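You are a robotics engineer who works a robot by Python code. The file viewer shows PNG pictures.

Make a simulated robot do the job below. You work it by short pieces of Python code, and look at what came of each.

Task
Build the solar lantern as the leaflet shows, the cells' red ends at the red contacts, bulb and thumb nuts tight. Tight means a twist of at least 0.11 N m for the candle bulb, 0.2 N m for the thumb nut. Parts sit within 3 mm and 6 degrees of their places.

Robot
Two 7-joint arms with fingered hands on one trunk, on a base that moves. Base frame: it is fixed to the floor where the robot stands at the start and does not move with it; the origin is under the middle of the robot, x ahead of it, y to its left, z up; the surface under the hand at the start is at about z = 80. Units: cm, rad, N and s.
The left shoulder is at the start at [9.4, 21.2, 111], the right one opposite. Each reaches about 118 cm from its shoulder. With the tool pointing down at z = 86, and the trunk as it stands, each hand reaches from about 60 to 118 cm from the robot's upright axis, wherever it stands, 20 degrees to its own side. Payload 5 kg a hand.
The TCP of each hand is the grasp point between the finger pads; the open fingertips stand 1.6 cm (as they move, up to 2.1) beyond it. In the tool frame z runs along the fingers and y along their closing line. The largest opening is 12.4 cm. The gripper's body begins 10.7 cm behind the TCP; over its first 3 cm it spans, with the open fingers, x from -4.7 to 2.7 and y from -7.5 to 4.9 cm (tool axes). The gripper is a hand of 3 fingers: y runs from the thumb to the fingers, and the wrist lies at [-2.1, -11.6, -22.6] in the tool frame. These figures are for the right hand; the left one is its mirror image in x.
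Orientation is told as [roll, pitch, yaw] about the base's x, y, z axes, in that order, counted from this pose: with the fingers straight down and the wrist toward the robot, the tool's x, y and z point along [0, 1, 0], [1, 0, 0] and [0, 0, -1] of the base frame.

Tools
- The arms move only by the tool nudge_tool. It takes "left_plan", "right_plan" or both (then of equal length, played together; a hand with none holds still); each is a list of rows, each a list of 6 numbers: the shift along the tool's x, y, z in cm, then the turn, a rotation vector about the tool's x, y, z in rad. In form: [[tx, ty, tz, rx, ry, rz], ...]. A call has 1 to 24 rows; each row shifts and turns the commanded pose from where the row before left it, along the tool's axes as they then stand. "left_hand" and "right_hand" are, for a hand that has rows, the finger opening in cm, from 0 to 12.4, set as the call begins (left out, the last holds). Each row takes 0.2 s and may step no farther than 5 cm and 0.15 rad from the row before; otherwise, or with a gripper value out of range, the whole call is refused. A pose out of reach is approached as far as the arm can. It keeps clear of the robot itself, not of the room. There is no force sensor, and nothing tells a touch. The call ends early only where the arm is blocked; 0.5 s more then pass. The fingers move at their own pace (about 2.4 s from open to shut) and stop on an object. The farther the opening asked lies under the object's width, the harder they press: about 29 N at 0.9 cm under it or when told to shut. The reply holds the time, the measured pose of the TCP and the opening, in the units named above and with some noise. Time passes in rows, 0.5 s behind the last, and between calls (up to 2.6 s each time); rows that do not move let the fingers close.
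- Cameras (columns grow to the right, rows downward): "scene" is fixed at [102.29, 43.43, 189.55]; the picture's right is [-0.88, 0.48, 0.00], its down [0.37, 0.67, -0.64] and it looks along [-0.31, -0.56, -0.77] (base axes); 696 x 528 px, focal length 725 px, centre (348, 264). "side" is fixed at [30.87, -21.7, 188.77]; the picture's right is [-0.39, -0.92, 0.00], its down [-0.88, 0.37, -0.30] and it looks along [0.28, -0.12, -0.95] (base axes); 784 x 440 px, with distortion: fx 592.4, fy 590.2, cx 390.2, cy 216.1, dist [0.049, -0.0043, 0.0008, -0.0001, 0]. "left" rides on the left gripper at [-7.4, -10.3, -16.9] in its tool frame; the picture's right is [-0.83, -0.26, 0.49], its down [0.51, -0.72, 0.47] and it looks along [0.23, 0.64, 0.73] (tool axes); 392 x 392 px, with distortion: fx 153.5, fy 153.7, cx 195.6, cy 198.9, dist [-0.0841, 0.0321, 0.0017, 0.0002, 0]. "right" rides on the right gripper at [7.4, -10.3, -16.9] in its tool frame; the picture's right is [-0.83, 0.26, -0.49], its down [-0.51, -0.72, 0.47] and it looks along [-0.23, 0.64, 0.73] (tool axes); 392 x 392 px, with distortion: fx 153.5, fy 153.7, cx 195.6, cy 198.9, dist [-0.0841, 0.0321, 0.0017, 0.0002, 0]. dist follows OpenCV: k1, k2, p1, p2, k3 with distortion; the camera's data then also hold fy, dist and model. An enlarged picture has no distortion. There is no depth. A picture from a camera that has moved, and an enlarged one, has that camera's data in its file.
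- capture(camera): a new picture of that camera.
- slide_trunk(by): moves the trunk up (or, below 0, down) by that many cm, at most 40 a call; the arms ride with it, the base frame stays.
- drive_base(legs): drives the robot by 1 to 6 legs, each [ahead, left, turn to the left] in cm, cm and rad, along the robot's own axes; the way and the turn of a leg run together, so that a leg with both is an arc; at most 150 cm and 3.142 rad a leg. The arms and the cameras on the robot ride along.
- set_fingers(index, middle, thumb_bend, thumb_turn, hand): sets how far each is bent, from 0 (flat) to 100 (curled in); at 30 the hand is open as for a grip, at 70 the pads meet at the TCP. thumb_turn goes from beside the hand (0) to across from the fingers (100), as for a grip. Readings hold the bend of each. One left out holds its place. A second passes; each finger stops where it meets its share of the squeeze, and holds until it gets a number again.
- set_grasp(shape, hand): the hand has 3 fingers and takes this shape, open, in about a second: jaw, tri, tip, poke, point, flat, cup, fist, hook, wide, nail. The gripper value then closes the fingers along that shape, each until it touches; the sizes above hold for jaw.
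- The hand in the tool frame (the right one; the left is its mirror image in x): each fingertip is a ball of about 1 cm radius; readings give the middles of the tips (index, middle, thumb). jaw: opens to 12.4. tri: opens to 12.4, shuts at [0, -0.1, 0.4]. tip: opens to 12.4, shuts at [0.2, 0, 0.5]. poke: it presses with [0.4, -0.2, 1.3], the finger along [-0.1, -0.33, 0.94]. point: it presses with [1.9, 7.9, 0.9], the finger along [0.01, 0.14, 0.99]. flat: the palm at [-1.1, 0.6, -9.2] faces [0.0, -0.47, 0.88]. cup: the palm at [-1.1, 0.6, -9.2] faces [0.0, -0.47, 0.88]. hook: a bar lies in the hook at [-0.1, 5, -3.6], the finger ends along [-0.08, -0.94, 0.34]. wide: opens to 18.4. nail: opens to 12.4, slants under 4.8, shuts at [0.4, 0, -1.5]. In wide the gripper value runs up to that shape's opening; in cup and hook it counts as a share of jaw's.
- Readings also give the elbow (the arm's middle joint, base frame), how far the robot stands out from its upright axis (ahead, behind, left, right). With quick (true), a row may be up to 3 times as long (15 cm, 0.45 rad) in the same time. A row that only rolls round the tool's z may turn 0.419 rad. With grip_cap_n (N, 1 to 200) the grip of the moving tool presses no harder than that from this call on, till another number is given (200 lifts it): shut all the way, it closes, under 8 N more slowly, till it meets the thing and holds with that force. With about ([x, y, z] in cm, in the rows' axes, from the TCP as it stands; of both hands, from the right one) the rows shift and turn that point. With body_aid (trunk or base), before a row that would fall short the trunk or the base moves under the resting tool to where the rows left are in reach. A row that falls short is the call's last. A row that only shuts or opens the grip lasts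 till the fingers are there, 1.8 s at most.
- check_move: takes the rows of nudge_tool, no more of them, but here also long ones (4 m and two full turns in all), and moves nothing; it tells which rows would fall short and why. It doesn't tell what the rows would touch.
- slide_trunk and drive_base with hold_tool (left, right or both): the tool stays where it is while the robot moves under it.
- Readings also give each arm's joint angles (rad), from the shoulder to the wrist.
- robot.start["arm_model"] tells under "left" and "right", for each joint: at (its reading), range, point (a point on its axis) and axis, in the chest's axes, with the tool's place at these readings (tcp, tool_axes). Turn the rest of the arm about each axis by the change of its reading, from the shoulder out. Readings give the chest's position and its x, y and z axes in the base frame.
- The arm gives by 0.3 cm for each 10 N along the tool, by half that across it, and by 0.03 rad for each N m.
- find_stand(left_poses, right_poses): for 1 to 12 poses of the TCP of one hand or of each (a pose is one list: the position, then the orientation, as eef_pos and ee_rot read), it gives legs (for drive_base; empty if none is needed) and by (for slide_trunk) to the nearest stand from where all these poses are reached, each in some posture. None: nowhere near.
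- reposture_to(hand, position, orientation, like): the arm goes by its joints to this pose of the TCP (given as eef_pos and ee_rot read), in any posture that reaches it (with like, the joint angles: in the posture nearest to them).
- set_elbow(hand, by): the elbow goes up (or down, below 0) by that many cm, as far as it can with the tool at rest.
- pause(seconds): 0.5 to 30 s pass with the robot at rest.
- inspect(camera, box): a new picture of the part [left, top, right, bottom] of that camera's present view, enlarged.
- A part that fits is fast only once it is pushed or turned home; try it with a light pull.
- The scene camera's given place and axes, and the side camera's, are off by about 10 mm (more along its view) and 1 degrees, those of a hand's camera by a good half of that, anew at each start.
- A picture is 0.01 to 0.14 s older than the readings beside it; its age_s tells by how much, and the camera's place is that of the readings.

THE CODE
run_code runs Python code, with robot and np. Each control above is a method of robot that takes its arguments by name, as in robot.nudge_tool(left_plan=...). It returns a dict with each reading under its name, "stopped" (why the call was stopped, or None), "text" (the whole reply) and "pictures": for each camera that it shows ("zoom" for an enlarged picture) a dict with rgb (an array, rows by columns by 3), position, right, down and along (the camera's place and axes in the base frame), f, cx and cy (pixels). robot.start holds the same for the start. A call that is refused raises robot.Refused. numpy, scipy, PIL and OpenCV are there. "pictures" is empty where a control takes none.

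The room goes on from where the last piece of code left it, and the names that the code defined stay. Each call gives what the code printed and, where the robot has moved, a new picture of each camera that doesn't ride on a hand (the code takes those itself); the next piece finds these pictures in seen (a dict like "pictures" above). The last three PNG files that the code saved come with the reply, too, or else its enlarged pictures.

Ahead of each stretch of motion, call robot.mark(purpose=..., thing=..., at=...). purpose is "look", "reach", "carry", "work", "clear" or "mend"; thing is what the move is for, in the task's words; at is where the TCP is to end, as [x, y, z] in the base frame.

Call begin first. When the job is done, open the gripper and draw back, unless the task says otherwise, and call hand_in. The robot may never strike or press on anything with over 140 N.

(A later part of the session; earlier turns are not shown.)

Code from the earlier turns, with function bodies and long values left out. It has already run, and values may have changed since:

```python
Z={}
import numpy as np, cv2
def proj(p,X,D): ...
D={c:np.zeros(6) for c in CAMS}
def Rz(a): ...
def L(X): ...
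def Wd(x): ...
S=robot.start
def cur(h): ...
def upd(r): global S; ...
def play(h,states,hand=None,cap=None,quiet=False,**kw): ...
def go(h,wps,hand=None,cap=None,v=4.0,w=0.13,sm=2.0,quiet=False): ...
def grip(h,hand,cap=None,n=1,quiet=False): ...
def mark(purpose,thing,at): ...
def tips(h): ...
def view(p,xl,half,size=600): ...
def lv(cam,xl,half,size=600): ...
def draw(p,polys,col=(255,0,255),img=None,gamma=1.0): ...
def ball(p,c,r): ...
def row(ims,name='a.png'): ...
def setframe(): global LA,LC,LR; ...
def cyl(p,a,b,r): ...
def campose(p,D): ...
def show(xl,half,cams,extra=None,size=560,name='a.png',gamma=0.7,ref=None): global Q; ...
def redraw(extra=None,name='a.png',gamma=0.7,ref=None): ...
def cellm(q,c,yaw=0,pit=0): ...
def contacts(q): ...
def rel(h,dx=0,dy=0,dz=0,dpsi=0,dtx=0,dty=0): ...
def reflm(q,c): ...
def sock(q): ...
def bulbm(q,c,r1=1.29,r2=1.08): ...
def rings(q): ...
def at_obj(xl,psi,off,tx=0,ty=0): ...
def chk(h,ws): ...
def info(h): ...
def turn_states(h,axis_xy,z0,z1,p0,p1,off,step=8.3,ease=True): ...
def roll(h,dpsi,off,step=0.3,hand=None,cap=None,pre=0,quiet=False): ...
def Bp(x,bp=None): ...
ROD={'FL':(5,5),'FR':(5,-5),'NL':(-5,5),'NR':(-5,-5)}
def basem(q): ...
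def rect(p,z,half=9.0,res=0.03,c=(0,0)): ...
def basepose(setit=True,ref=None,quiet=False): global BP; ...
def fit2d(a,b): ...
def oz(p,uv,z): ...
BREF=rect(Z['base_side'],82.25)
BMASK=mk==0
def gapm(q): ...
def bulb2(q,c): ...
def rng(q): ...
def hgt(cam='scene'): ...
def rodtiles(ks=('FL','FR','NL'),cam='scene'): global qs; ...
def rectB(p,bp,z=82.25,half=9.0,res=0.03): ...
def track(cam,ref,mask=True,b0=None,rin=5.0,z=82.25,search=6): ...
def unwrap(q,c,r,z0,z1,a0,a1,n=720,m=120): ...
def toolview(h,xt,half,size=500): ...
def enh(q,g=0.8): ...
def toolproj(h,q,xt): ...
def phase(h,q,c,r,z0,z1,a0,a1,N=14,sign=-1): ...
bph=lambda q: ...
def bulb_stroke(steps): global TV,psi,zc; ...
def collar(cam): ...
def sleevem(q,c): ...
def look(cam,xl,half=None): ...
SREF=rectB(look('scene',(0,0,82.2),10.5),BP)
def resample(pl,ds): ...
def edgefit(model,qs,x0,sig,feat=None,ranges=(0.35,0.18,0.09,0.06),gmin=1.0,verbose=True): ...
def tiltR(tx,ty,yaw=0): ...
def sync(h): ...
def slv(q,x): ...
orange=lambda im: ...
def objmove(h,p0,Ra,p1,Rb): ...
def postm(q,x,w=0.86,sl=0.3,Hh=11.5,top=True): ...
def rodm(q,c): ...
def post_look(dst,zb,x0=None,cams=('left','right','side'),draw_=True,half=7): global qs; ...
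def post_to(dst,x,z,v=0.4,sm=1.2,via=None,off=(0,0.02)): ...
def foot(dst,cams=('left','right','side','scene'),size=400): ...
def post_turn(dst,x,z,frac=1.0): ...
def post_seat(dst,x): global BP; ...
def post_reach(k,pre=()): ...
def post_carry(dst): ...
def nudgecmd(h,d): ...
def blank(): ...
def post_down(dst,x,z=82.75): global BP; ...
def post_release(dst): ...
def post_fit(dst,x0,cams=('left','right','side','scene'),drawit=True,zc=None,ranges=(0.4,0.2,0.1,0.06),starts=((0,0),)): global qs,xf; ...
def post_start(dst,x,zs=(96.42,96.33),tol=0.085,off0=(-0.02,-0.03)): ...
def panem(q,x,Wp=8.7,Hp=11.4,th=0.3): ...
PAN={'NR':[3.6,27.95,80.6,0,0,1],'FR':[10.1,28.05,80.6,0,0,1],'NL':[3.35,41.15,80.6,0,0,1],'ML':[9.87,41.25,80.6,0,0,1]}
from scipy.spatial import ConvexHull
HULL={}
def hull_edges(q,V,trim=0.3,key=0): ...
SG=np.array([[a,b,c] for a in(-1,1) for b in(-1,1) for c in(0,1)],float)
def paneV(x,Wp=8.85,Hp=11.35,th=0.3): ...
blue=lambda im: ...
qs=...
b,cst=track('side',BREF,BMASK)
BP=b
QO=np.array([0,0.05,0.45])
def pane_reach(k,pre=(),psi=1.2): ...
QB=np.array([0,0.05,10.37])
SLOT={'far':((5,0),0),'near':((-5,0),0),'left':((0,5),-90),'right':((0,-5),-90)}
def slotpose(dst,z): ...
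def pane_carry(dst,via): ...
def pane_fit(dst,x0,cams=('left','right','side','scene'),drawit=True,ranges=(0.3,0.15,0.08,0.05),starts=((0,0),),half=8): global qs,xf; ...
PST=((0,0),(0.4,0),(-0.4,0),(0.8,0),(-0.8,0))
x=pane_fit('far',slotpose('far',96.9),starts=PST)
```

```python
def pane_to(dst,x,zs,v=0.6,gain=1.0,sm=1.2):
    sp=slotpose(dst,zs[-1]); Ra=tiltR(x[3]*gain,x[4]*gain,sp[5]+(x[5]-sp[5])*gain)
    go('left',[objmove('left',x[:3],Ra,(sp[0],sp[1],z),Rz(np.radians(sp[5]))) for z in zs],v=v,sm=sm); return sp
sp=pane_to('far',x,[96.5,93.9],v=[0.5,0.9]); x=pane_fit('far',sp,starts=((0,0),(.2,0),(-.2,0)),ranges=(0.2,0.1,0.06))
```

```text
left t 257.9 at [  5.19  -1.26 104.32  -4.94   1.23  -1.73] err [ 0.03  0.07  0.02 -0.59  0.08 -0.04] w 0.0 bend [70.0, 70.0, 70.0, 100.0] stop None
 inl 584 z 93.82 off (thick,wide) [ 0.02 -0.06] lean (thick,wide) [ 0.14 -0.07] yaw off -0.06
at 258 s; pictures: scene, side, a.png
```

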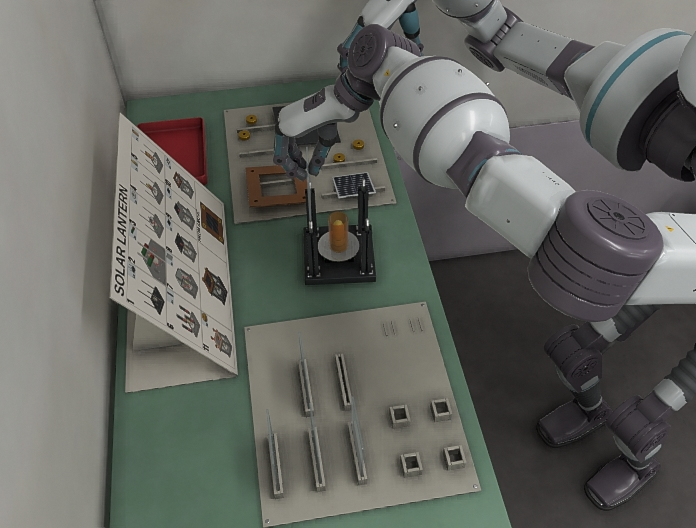

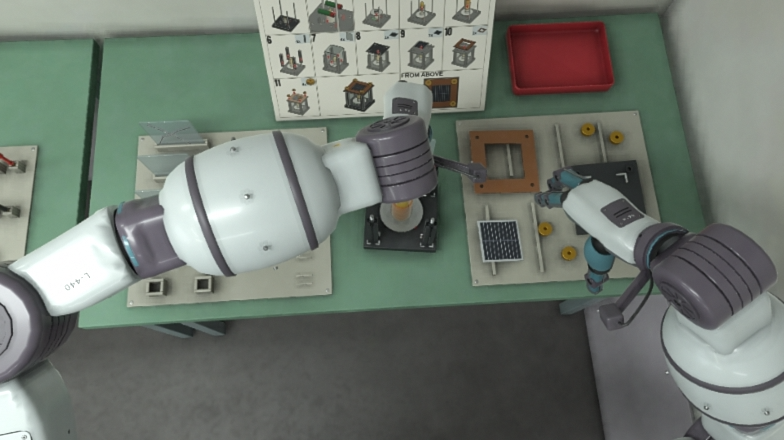

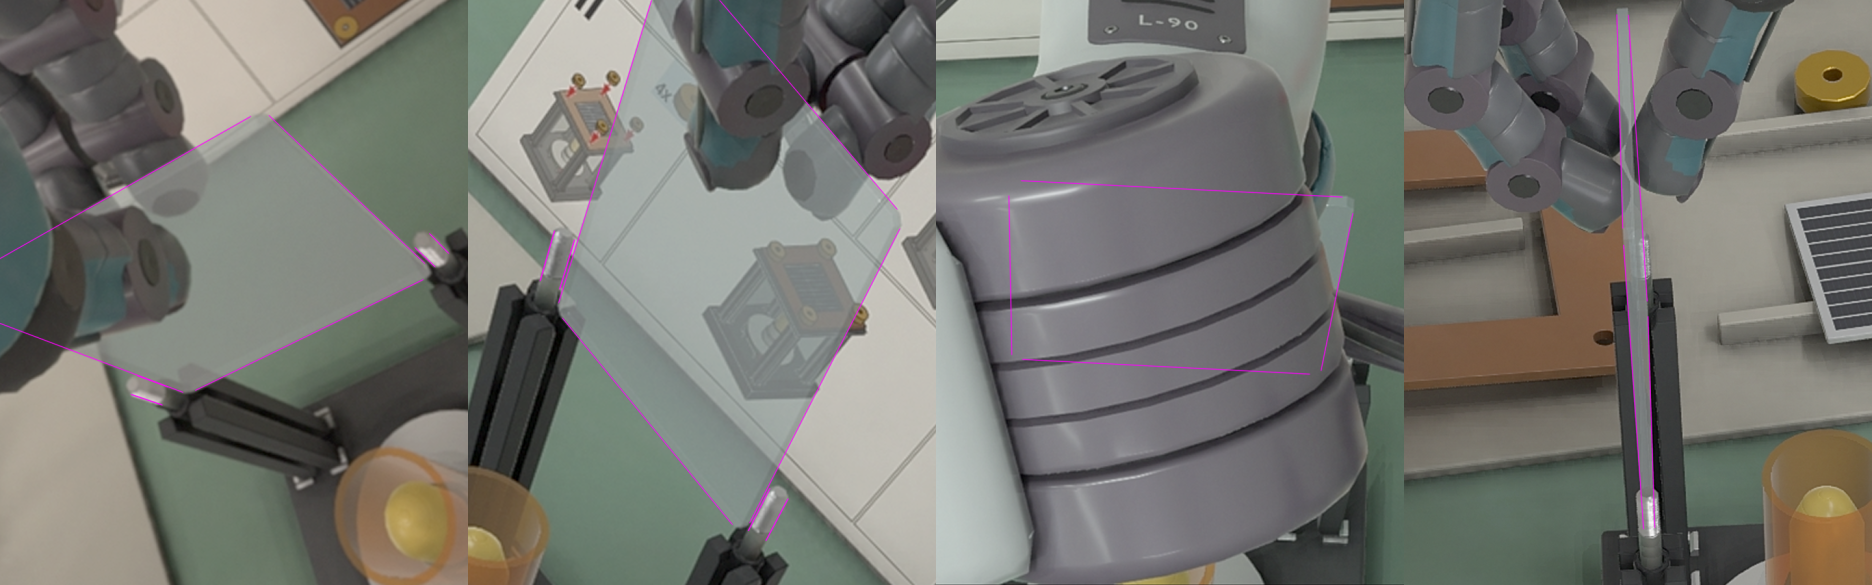

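```python
def pane_insert(dst,x):
    sp=pane_to(dst,x,[93.6,92.2],v=[0.25,0.35],gain=0.0,sm=1); x=pane_fit(dst,sp,ranges=(0.2,0.1,0.06),drawit=False)
    n=Rz(np.radians(sp[5])); off=((x[:3]-sp[:3])@n)
    if abs(x[2]-92.2)>0.25 or np.abs(off[:2]).max()>0.17 or np.abs(x[3:5]).max()>1.2:
        pane_fit(dst,x); return x,False
    a=tiltR(x[3],x[4])[:,2]; sh=np.clip(-(a[:2]*10+(x[:2]-sp[:2]))*0.7,-0.2,0.2)
    go('left',[rel('left',sh[0],sh[1],-1.5),rel('left',sh[0],sh[1],82.9-x[2])],v=1.0,sm=2,quiet=True)
    go('left',[rel('left',0,0,-0.85)],v=0.3,sm=1)
    x=pane_fit(dst,slotpose(dst,82.2),ranges=(0.3,0.15,0.08,0.05)); return x,True
x,ok=pane_insert('far',x); print(track('scene',SREF))
```

```text
left t 259.5 at [  5.11  -1.36 102.51  -4.91   1.25  -1.72] err [-0.03 -0.08 -0.17 -0.57  0.1  -0.03] w 0.0 bend [70.0, 70.0, 70.0, 100.0] stop None
 inl 576 z 92.14 off (thick,wide) [-0.03 -0.06] lean (thick,wide) [-0.14 -0.09] yaw off -0.16
left t 263.4 at [ 5.22 -1.2  92.49 -4.9   1.26 -1.7 ] err [ 0.03  0.03 -0.11 -0.56  0.1  -0.01] w 0.0 bend [70.0, 70.0, 70.0, 100.0] stop None
 inl 432 z 81.98 off (thick,wide) [ 0.01 -0.03] lean (thick,wide) [0.13 0.03] yaw off -0.24
(array([ 0.329, -0.755, -5.566]), np.float64(0.36))
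at 263 s; pictures: scene, side, a.png
```

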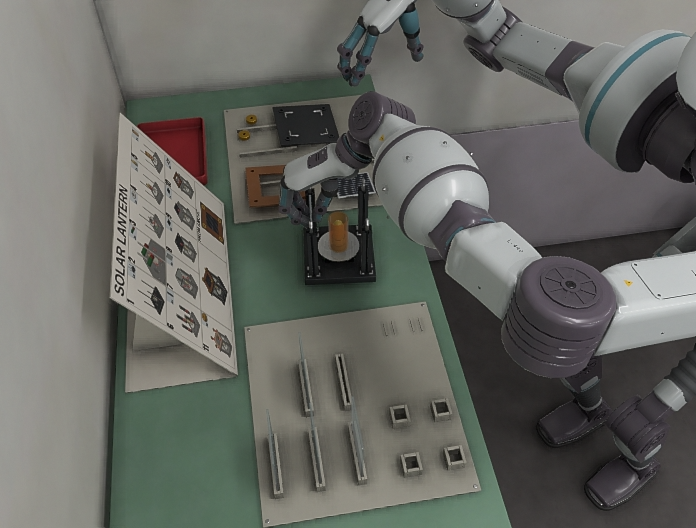

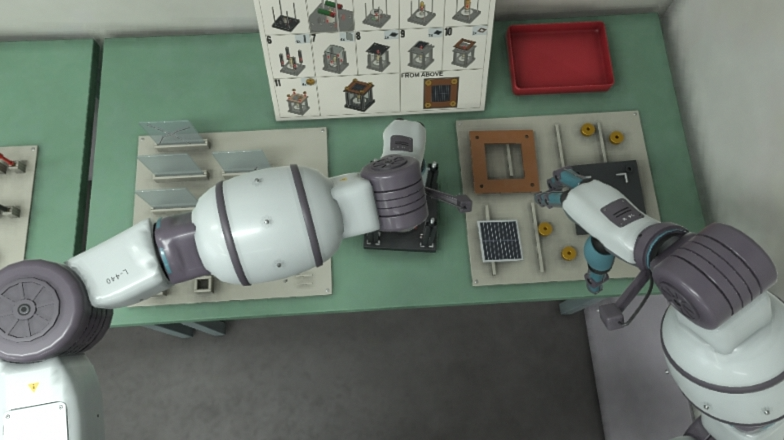

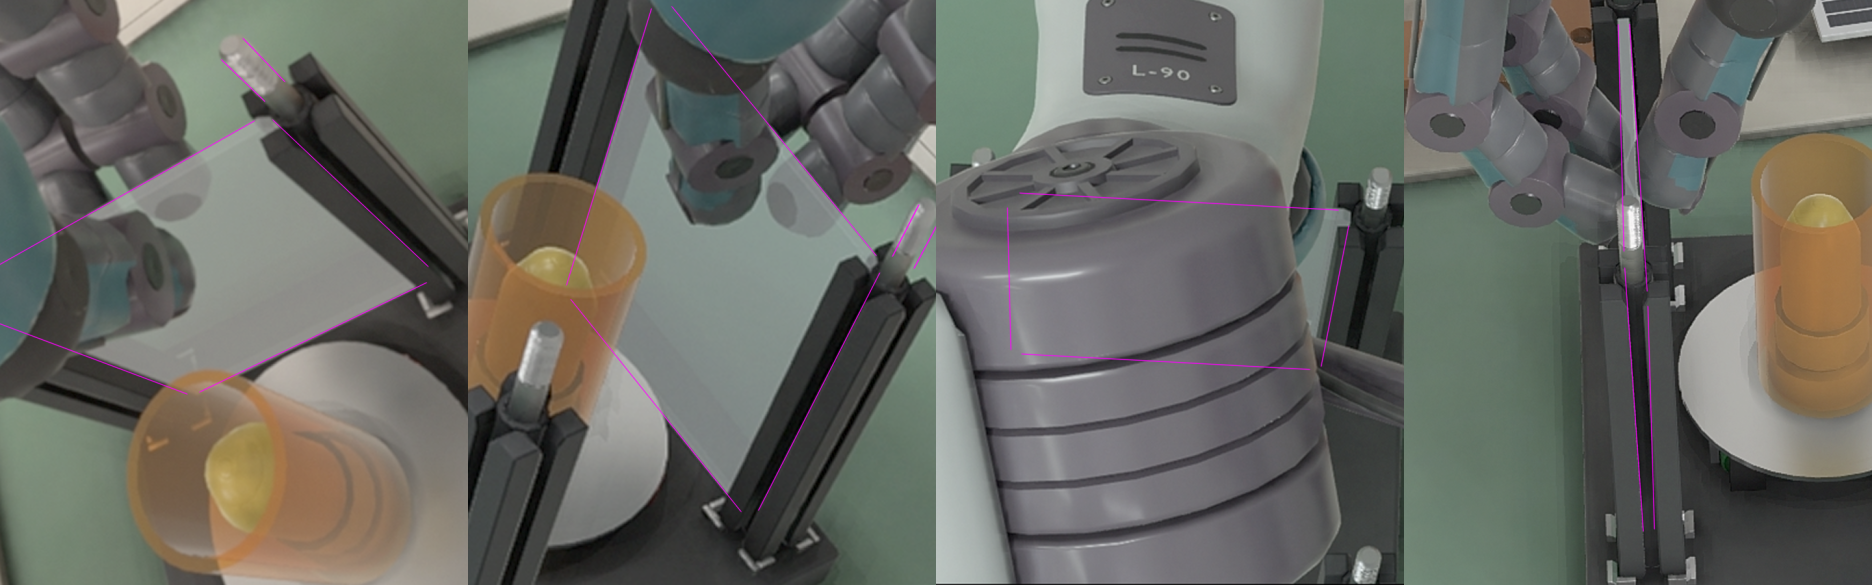

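```python
def pane_release(dst):
    c=cur('left'); mark('clear','pane',(c[0],c[1],100))
    play('left',[rel('left',0,0,-0.04)],hand=1.6,quiet=True)
    return [(c[0],c[1],99.5,c[3])]
def rebase():
    global BP
    tr=[track('side',BREF,BMASK),track('scene',SREF)]; b,c=min(tr,key=lambda t:t[1]); print('base',[(t[0].round(2).tolist(),t[1]) for t in tr])
    if c<0.36: BP=b
def centre(d):
    if np.abs(d[0])>0.12: go('left',[rel('left',-d[0]*0.7,0,0)],v=0.3,sm=1,quiet=True)
pre=pane_release('far')
d=pane_reach('FR',pre+[(7,9,101.5,-3)]); rebase(); centre(d)
pane_carry('right',[(9,24,102,-12),(6,14,108.8,-48)])
x=pane_fit('right',slotpose('right',96.9),starts=PST)
```

```text
left t 268.5 at [10.15 27.96 90.92  0.95 -0.02  0.17] err [ 0.14 -0.11  0.02 -0.25 -0.02  0.17] w 1.91 bend [63.0, 63.0, 64.0, 100.0] stop None
tips centre off [ 0.03 -0.08  0.03]
base [([0.31, -0.76, -5.42], np.float64(0.25)), ([0.29, -0.73, -5.9], np.float64(0.37))]
left t 269.8 at [10.15 27.96 90.95  0.91 -0.05  0.12] err [ 0.14 -0.11  0.05 -0.29 -0.05  0.12] w 0.0 bend [70.0, 70.0, 70.0, 100.0] stop None
[[-1.21, 0.9, 0.59], [1.23, 0.85, 0.53], [-0.01, -1.06, 0.45]]
left t 274.5 at [ -0.1   -5.75 107.29 -95.83   0.17   0.08] err [ 0.05 -0.06  0.02 -0.41  0.17  0.08] w 0.0 bend [70.0, 70.0, 70.0, 100.0] stop None
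 inl 560 z 96.93 off (thick,wide) [-0.67  0.1 ] lean (thick,wide) [ 3.46 -0.27] yaw off 2.82
at 274 s; pictures: scene, side, a.png
```

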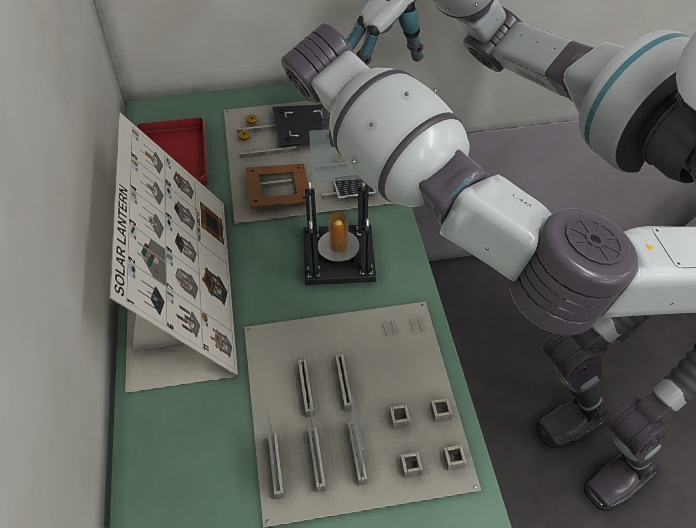

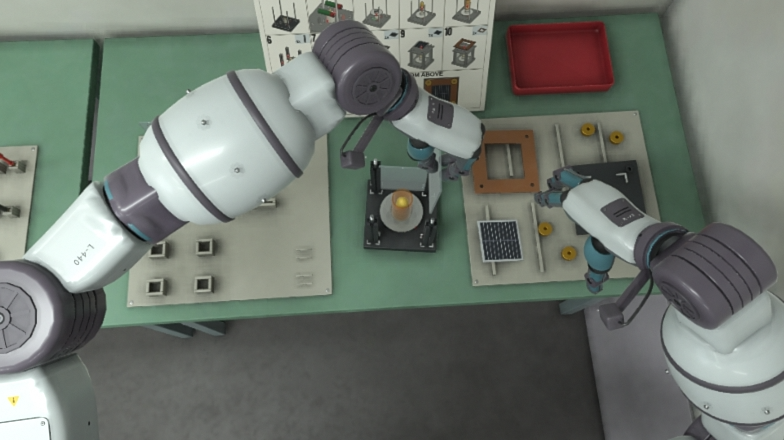

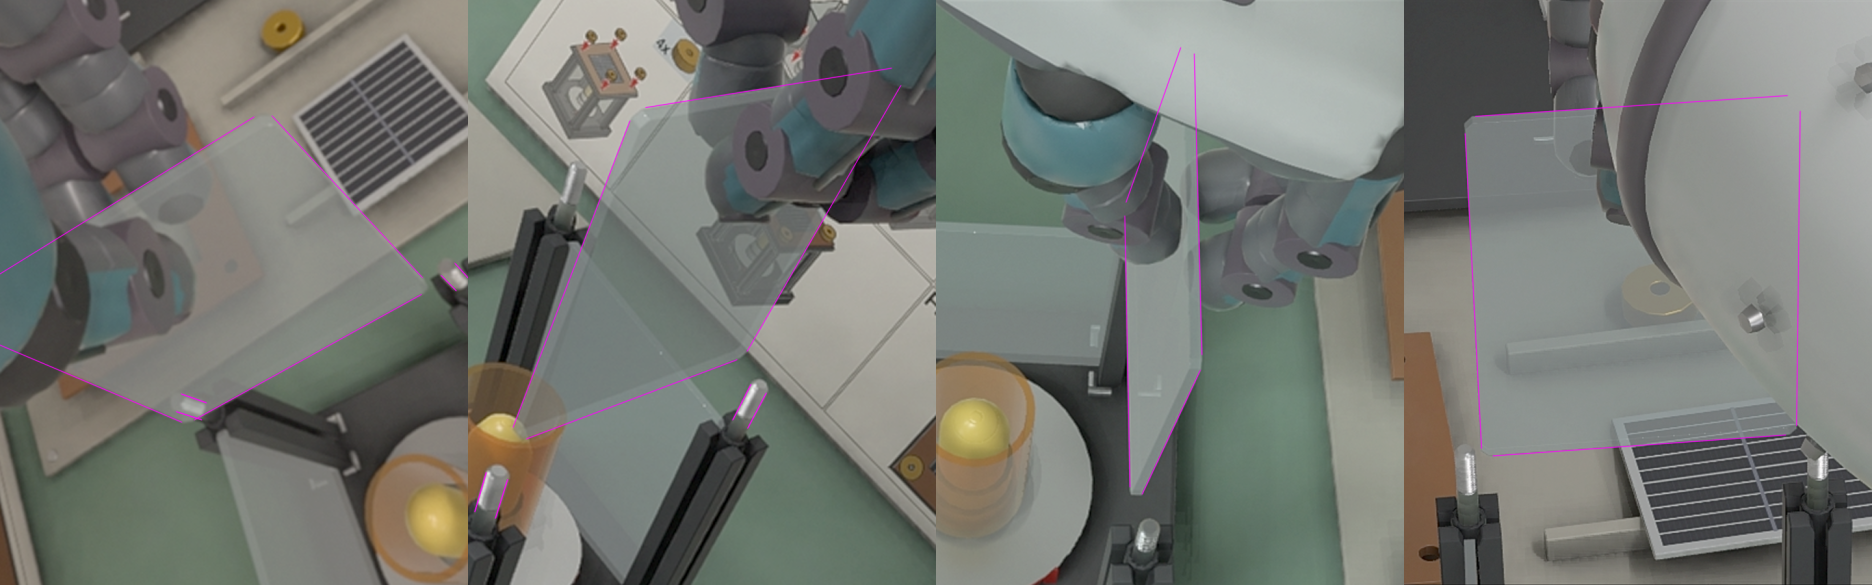

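```python
def pane_place(dst,x):
    sp=pane_to(dst,x,[96.6,93.85],v=[0.5,0.9]); x=pane_fit(dst,sp,starts=((0,0),(.2,0),(-.2,0)),ranges=(0.2,0.1,0.06),drawit=False)
    for k in range(3):
        n=Rz(np.radians(sp[5])); off=(x[:3]-sp[:3])@n
        good=abs(off[0])+abs(np.radians(x[5]-sp[5]))*4.4<0.13 and abs(off[1])<0.12 and np.abs(x[3:5]).max()<0.8
        if good: return pane_insert(dst,x)
        if k==2: break
        sp=pane_to(dst,x,[93.8],v=0.3,gain=0.85,sm=1); x=pane_fit(dst,sp,ranges=(0.2,0.1,0.06),drawit=False)
    pane_fit(dst,x); return x,False
def pane_insert(dst,x):
    sp=pane_to(dst,x,[93.55,92.2],v=[0.25,0.35],gain=0.0,sm=1); x=pane_fit(dst,sp,ranges=(0.2,0.1,0.06),drawit=False)
    n=Rz(np.radians(sp[5])); off=((x[:3]-sp[:3])@n)
    if abs(x[2]-92.2)>0.25 or np.abs(off[:2]).max()>0.17 or np.abs(x[3:5]).max()>1.2:
        pane_fit(dst,x); return x,False
    a=tiltR(x[3],x[4])[:,2]; sh=np.clip(-(a[:2]*10+(x[:2]-sp[:2]))*0.7,-0.2,0.2); dz=81.97-x[2]
    go('left',[rel('left',sh[0],sh[1],-1.5),rel('left',sh[0],sh[1],dz+0.7),rel('left',sh[0],sh[1],dz)],v=[1.0,1.0,0.3],sm=1.5)
    x=pane_fit(dst,slotpose(dst,82.05),ranges=(0.3,0.15,0.08,0.05)); return x,True
x,ok=pane_place('right',x); print(ok)
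```

```text
left t 276.0 at [ -0.24  -5.72 104.19 -98.47  -3.5    0.99] err [-0.04  0.   -0.03 -0.23 -0.11  0.23] w 0.0 bend [70.0, 70.0, 70.0, 100.0] stop None
 inl 582 z 93.84 off (thick,wide) [ 0.02 -0.08] lean (thick,wide) [-0.29  0.04] yaw off 0.4
left t 277.7 at [ -0.22  -5.62 102.57 -98.54  -3.49   0.97] err [-0.09  0.09 -0.01 -0.3  -0.1   0.21] w 0.0 bend [70.0, 70.0, 70.0, 100.0] stop None
 inl 547 z 92.17 off (thick,wide) [0.   0.03] lean (thick,wide) [-0.53  0.06] yaw off 0.21
left t 280.9 at [ -0.35  -5.73  92.47 -98.52  -3.58   0.95] err [-0.19  0.05  0.1  -0.29 -0.19  0.19] w 0.0 bend [70.0, 70.0, 70.0, 100.0] stop None
 inl 483 z 82.07 off (thick,wide) [ 0.   -0.33] lean (thick,wide) [-0.48  0.51] yaw off -0.04
True
at 281 s; pictures: scene, side, a.png
```

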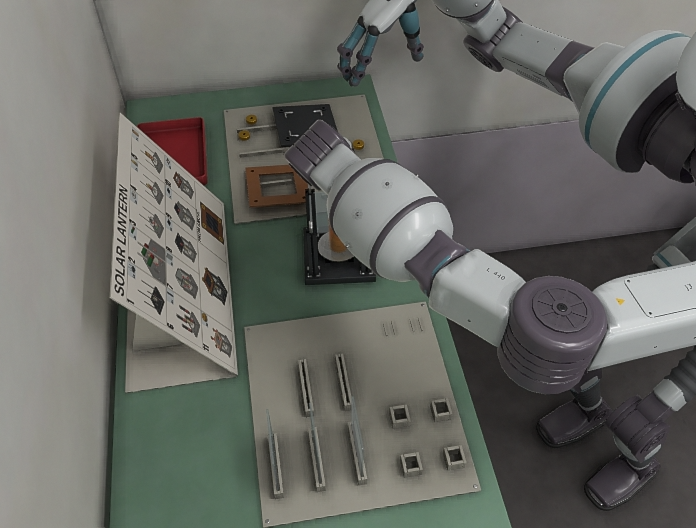

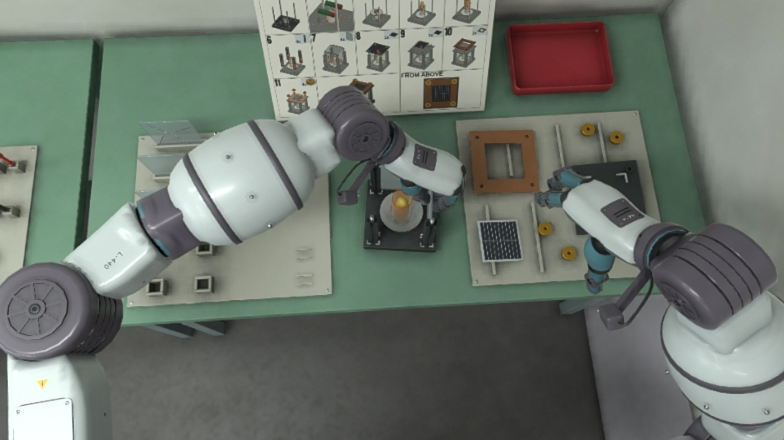

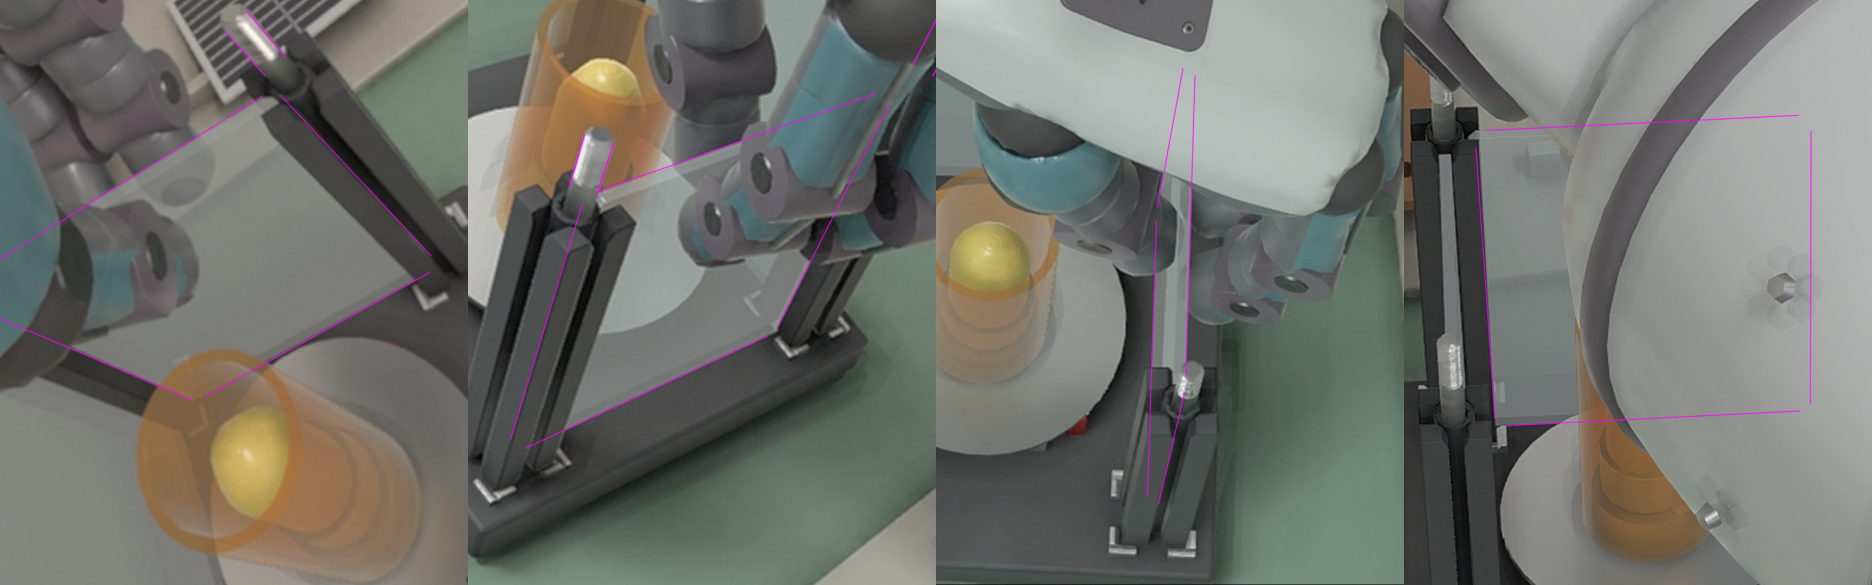

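```python
pre=pane_release('right')
d=pane_reach('NL',pre+[(1,10,102,-60),(2.5,30,102,-8)]); rebase(); centre(d)
pane_carry('near',[(1.5,35,102,0),(-2.5,16,108.8,-3)])
x=pane_fit('near',slotpose('near',96.9),starts=PST)
```

```text
left t 287.4 at [ 3.34 41.07 90.94  0.8   0.06 -0.04] err [ 0.06  0.11  0.04 -0.4   0.06 -0.04] w 2.09 bend [63.0, 63.0, 64.0, 100.0] stop None
tips centre off [-0.09  0.16 -0.  ]
base [([0.31, -0.77, -5.43], np.float64(0.27)), ([0.29, -0.74, -5.86], np.float64(0.34))]
left t 288.7 at [ 3.33 41.07 90.93  0.8   0.06 -0.03] err [ 0.05  0.11  0.03 -0.4   0.06 -0.03] w 0.09 bend [70.0, 70.0, 70.0, 100.0] stop None
[[-1.14, 1.0, 0.53], [1.28, 0.99, 0.34], [-0.06, -1.01, 0.26]]
left t 293.2 at [ -4.8   -0.26 107.26  -5.85   0.12  -0.23] err [-0.09  0.03 -0.01 -0.42  0.12 -0.23] w 0.0 bend [70.0, 70.0, 70.0, 100.0] stop None
 inl 585 z 97.0 off (thick,wide) [-0.26 -0.07] lean (thick,wide) [ 1.5  -0.42] yaw off -0.57
at 293 s; pictures: scene, side, a.png
```

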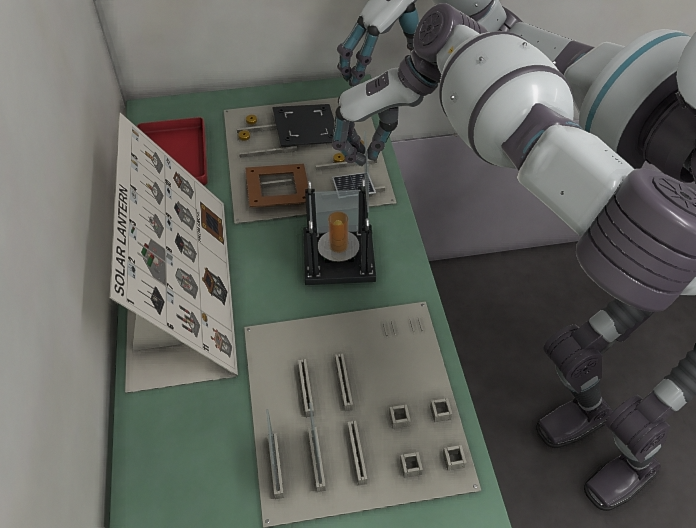

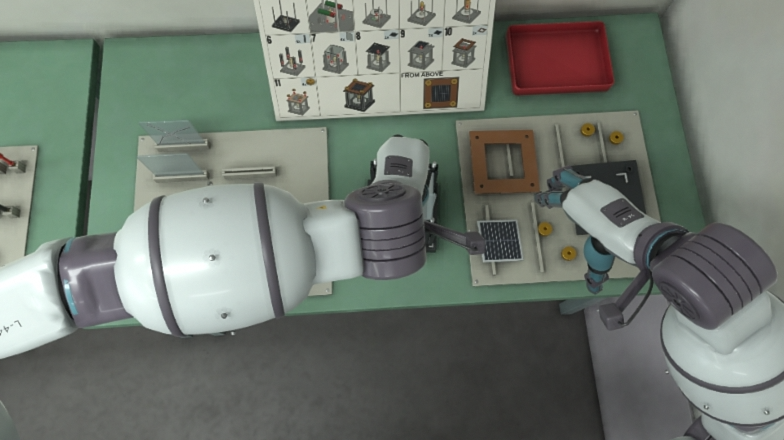

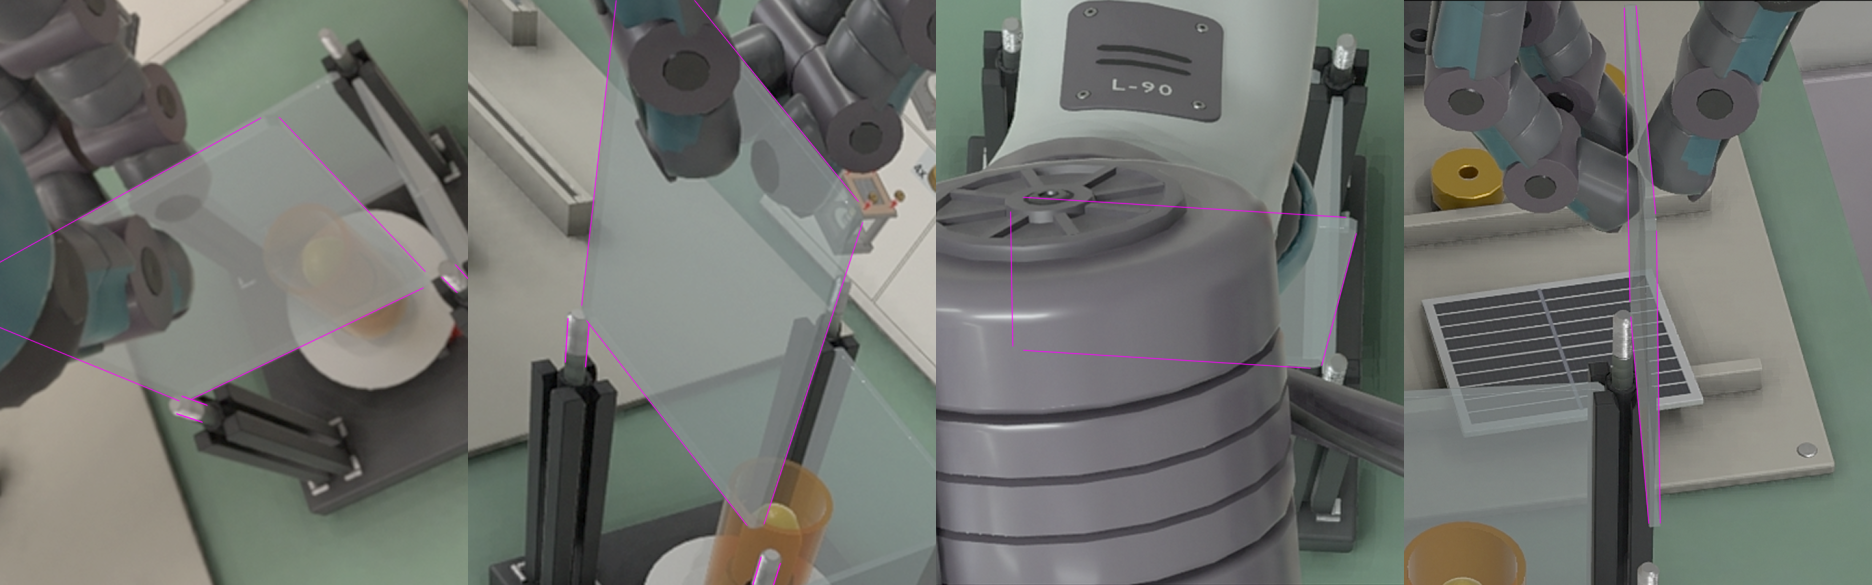

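```python
x,ok=pane_place('near',x); print(ok)
```

```text
left t 294.6 at [ -4.73  -0.03 104.18  -5.07  -0.33  -1.44] err [-0.02  0.11  0.05 -0.21  0.22  0.02] w 0.0 bend [69.0, 70.0, 70.0, 100.0] stop None
 inl 580 z 93.84 off (thick,wide) [-0.01  0.2 ] lean (thick,wide) [ 0.26 -0.7 ] yaw off 1.35
left t 295.5 at [ -4.83  -0.26 104.1   -6.53  -1.24  -1.55] err [-0.08 -0.03  0.02 -0.54 -0.05  0.05] w 0.0 bend [69.0, 70.0, 70.0, 100.0] stop None
 inl 589 z 93.8 off (thick,wide) [-0.11 -0.09] lean (thick,wide) [-0.01  0.18] yaw off 0.02
left t 297.2 at [ -4.67  -0.14 102.44  -6.49  -1.17  -1.51] err [-0.04  0.01 -0.04 -0.5   0.02  0.09] w 0.0 bend [69.0, 70.0, 70.0, 100.0] stop None
 inl 611 z 92.16 off (thick,wide) [ 0.01 -0.01] lean (thick,wide) [0.89 0.11] yaw off -0.13
left t 300.3 at [-4.72 -0.07 92.36 -6.49 -1.27 -1.6 ] err [ 0.03  0.08  0.07 -0.5  -0.08  0.  ] w 0.0 bend [70.0, 70.0, 70.0, 100.0] stop None
 inl 433 z 82.01 off (thick,wide) [-0.  -0.1] lean (thick,wide) [0.03 0.73] yaw off -0.9
True
at 300 s; pictures: scene, side, a.png
```

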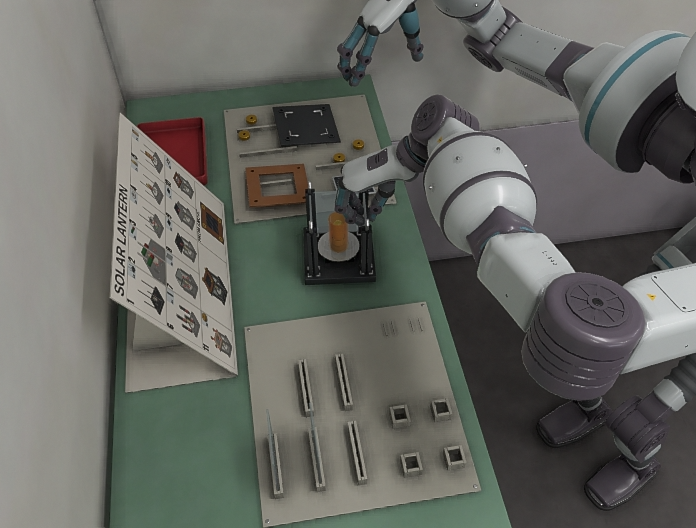

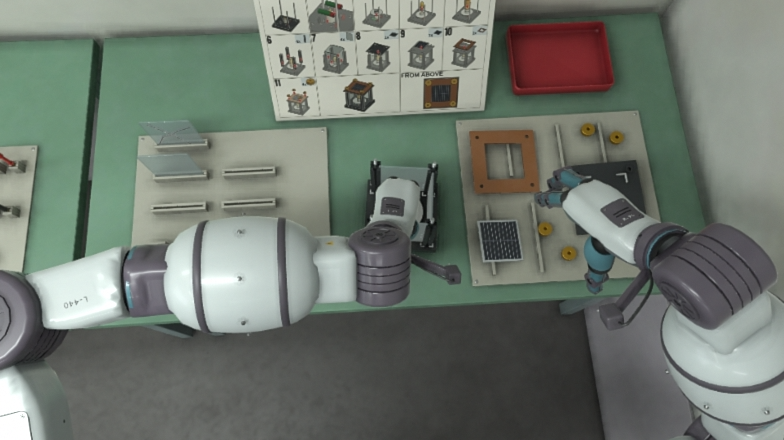

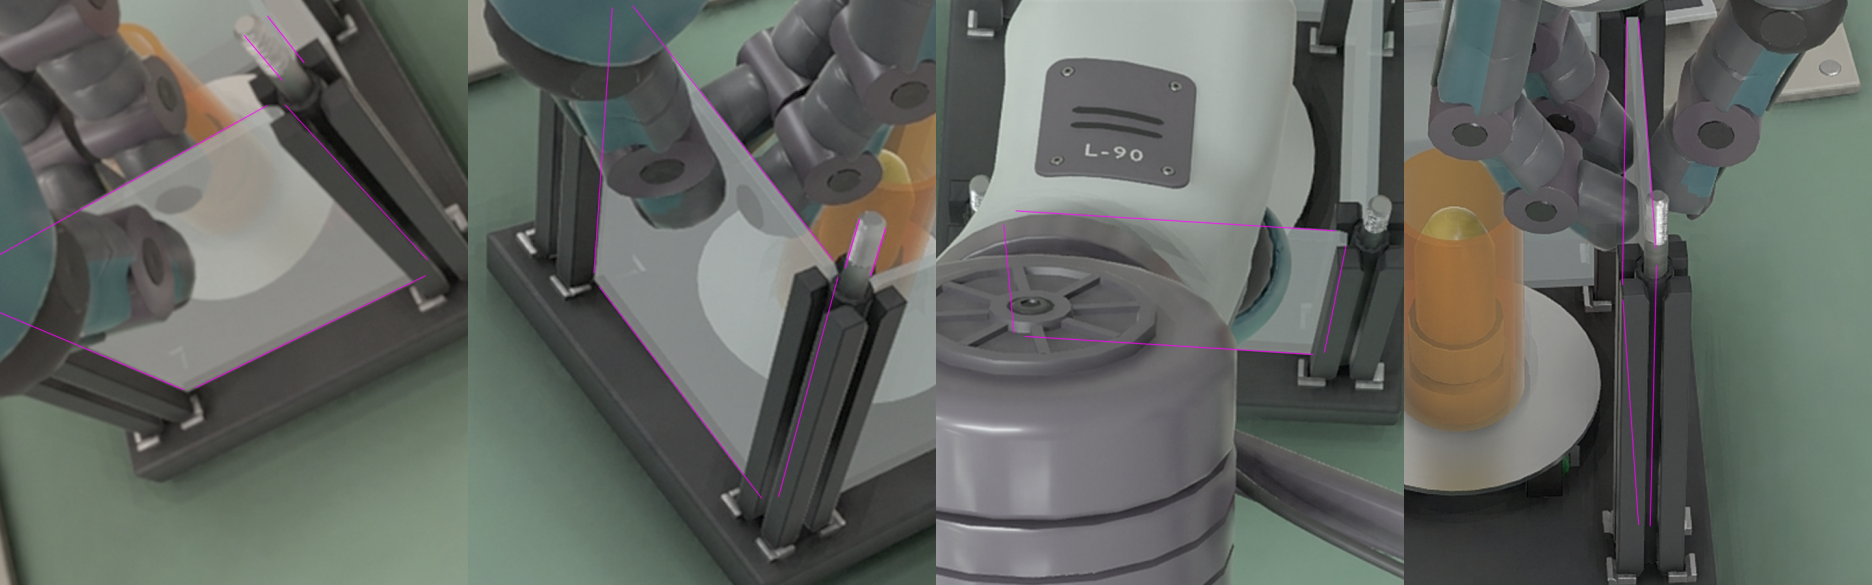

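```python
pre=pane_release('near')
d=pane_reach('ML',pre+[(-1,12,102,-4),(8,33,102,0)]); rebase(); centre(d)
pane_carry('left',[(9,38,103,-8),(5,19,108.8,-52)])
x=pane_fit('left',slotpose('left',96.9),starts=PST)
```

```text
left t 305.9 at [ 9.78 40.94 90.95  0.71  0.07 -0.12] err [-0.02 -0.14  0.05 -0.49  0.07 -0.12] w 2.04 bend [63.0, 63.0, 64.0, 100.0] stop None
tips centre off [-0.18 -0.15  0.06]
base [([0.31, -0.76, -5.45], np.float64(0.28)), ([0.29, -0.75, -5.87], np.float64(0.34))]
left t 307.9 at [ 9.95 41.14 90.97  0.69  0.03 -0.14] err [ 0.03  0.06  0.07 -0.51  0.03 -0.14] w 0.02 bend [69.0, 69.0, 70.0, 100.0] stop None
[[-1.38, 1.01, 0.51], [1.21, 1.02, 0.53], [0.03, -1.04, 0.37]]
left t 312.5 at [  0.68   4.37 107.25 -95.43   0.1    0.07] err [-0.12  0.11 -0.02  0.02  0.1   0.07] w 0.02 bend [69.0, 70.0, 70.0, 100.0] stop None
 inl 599 z 96.81 off (thick,wide) [-0.48  0.13] lean (thick,wide) [ 2.73 -0.78] yaw off -1.24
at 313 s; pictures: scene, side, a.png
```

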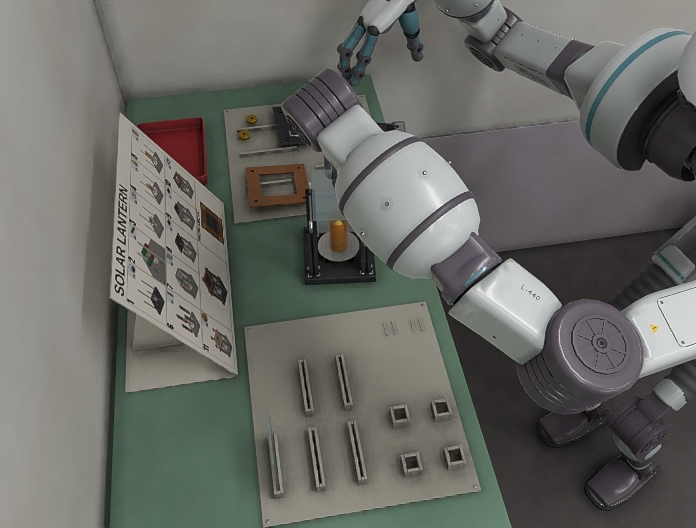

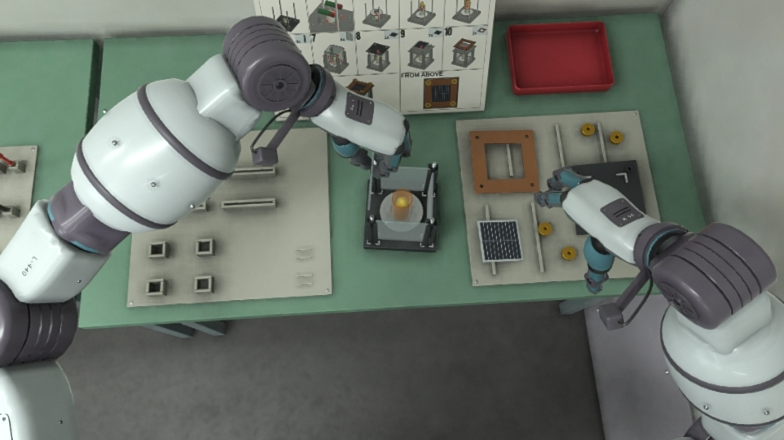

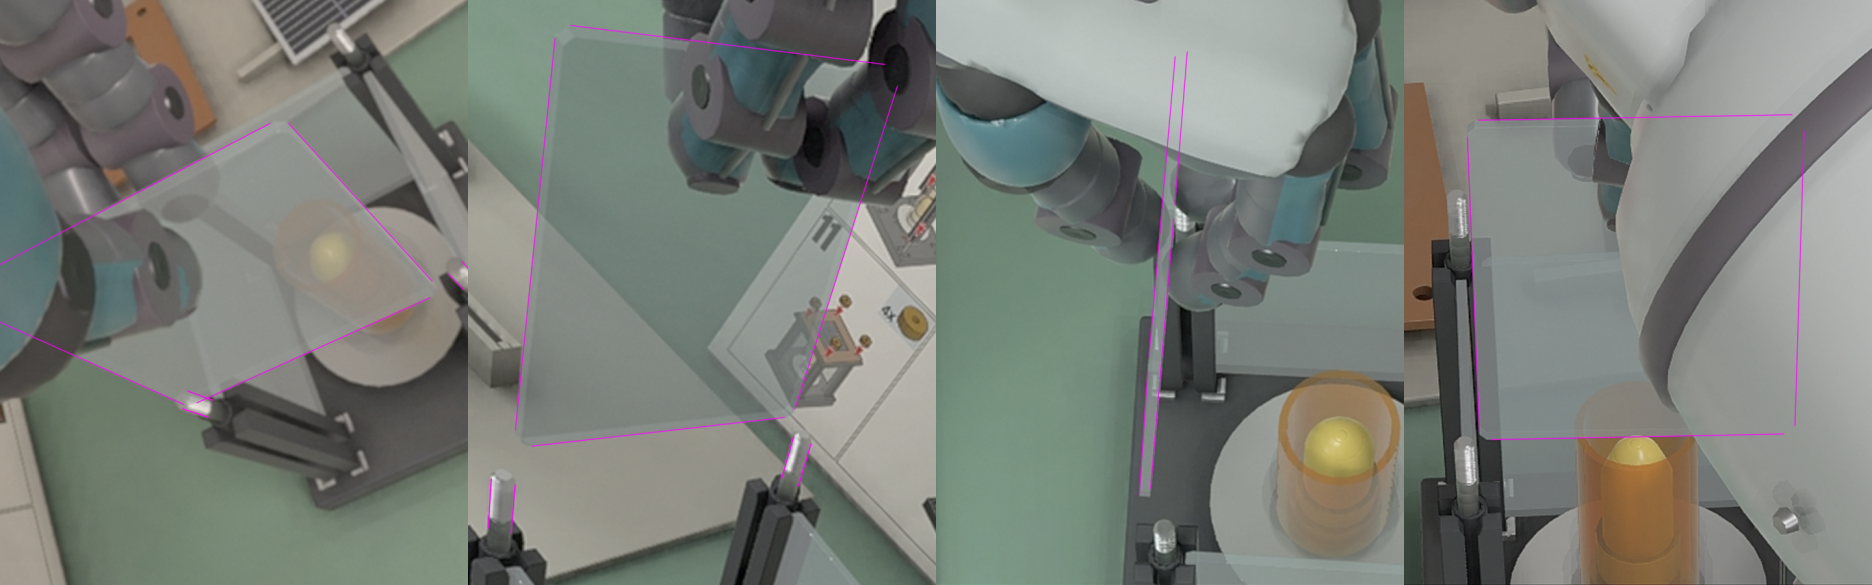

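```python
x,ok=pane_place('left',x); print(ok)
```

```text
left t 314.1 at [  0.84   4.35 104.32 -94.69  -2.48   1.1 ] err [ 0.03  0.07 -0.01 -0.48  0.18  0.12] w 0.02 bend [69.0, 70.0, 70.0, 100.0] stop None
 inl 580 z 93.87 off (thick,wide) [-0.11 -0.02] lean (thick,wide) [0.18 0.05] yaw off -0.58
left t 314.8 at [  0.71   4.29 104.23 -94.19  -2.59   1.08] err [-0.11  0.09 -0.02 -0.48  0.24  0.15] w 0.02 bend [69.0, 70.0, 70.0, 100.0] stop None
 inl 559 z 93.82 off (thick,wide) [0.07 0.  ] lean (thick,wide) [ 0.06 -0.06] yaw off 0.68
left t 316.4 at [  0.72   4.34 102.52 -94.2   -2.6    1.07] err [-0.1   0.07 -0.12 -0.48  0.23  0.14] w 0.02 bend [69.0, 70.0, 70.0, 100.0] stop None
 inl 568 z 92.13 off (thick,wide) [-0.01 -0.02] lean (thick,wide) [ 0.   -0.02] yaw off 0.74
left t 319.4 at [  0.75   4.35  92.52 -94.21  -2.56   1.05] err [-0.09  0.09  0.04 -0.49  0.28  0.13] w 0.02 bend [70.0, 70.0, 70.0, 100.0] stop None
 inl 405 z 82.08 off (thick,wide) [-0.03 -0.24] lean (thick,wide) [-0.05  1.43] yaw off -0.34
True
at 319 s; pictures: scene, side, a.png
```

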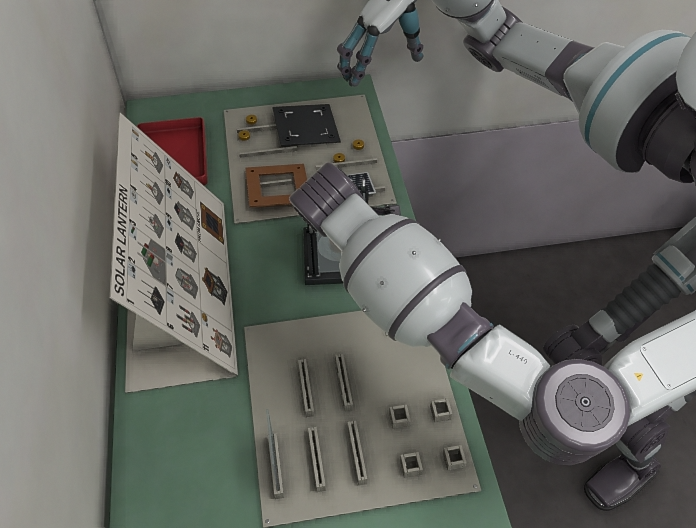

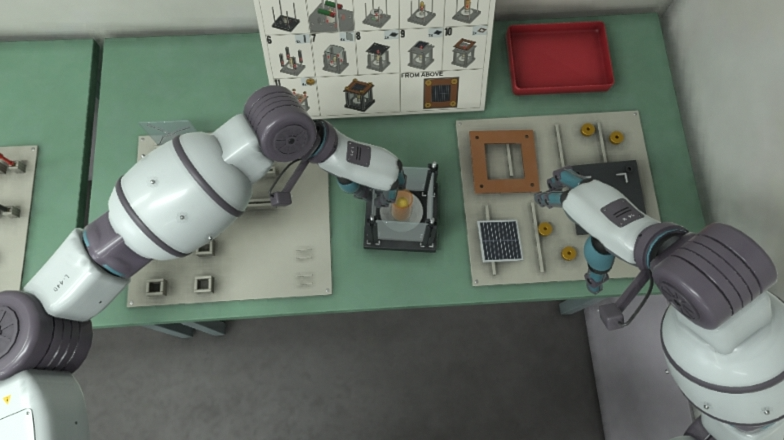

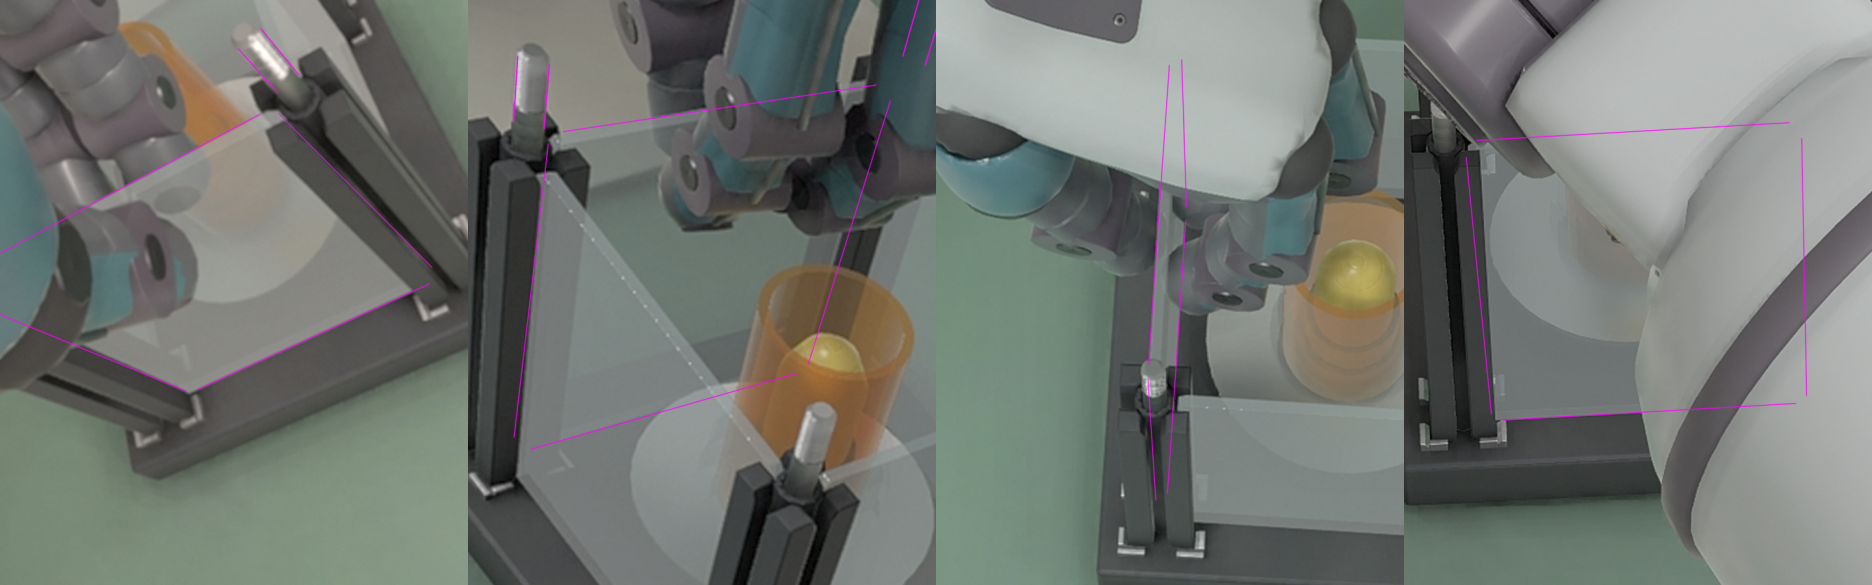

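```python
c=cur('left'); park=(1.8,17,93,-5.4,-60,0)
w=[(c[0],c[1],99.5,c[3]),(1.5,14,101,-60,-20,0),park]
if chk('left',w+[(0.8,4.3,86.5,-5.4,-60,0)]):
    mark('clear','pane',park)
    play('left',[rel('left',0,0,-0.08)],hand=1.6,quiet=True)
    go('left',w,v=[3,4,4],sm=2.5); info('left'); rebase()
    def lant(q):
        o=[]
        for k in SLOT:
            V=paneV(slotpose(k,82.0),8.2,11.42,0); o+=[V[[1,3]]]
        return o
    show(Bp((0,0,89)),9,['side','scene','left'],size=620,gamma=0.6,extra=lant)
```

```text
every row is in reach
left t 325.4 at [  1.74  17.06  93.01  -5.51 -59.96   0.41] err [-0.06  0.06  0.01 -0.11  0.04  0.41] w 1.48 bend [65.0, 65.0, 66.0, 100.0] stop None
['left_joint angles: [1.745, 0.543, -1.25, 1.904, 1.19, -0.557, 1.225]', 'left_elbow: [48.9, 42.96, 94.03]', "left joints allow a turn about the tool's z of: [0.175, -2.967]", 'chest position: [7.62, -0.05, 112.2]']
base [([0.32, -0.76, -5.41], np.float64(0.28)), ([0.28, -0.79, -5.91], np.float64(0.38))]
at 325 s; pictures: scene, side, a.png
```

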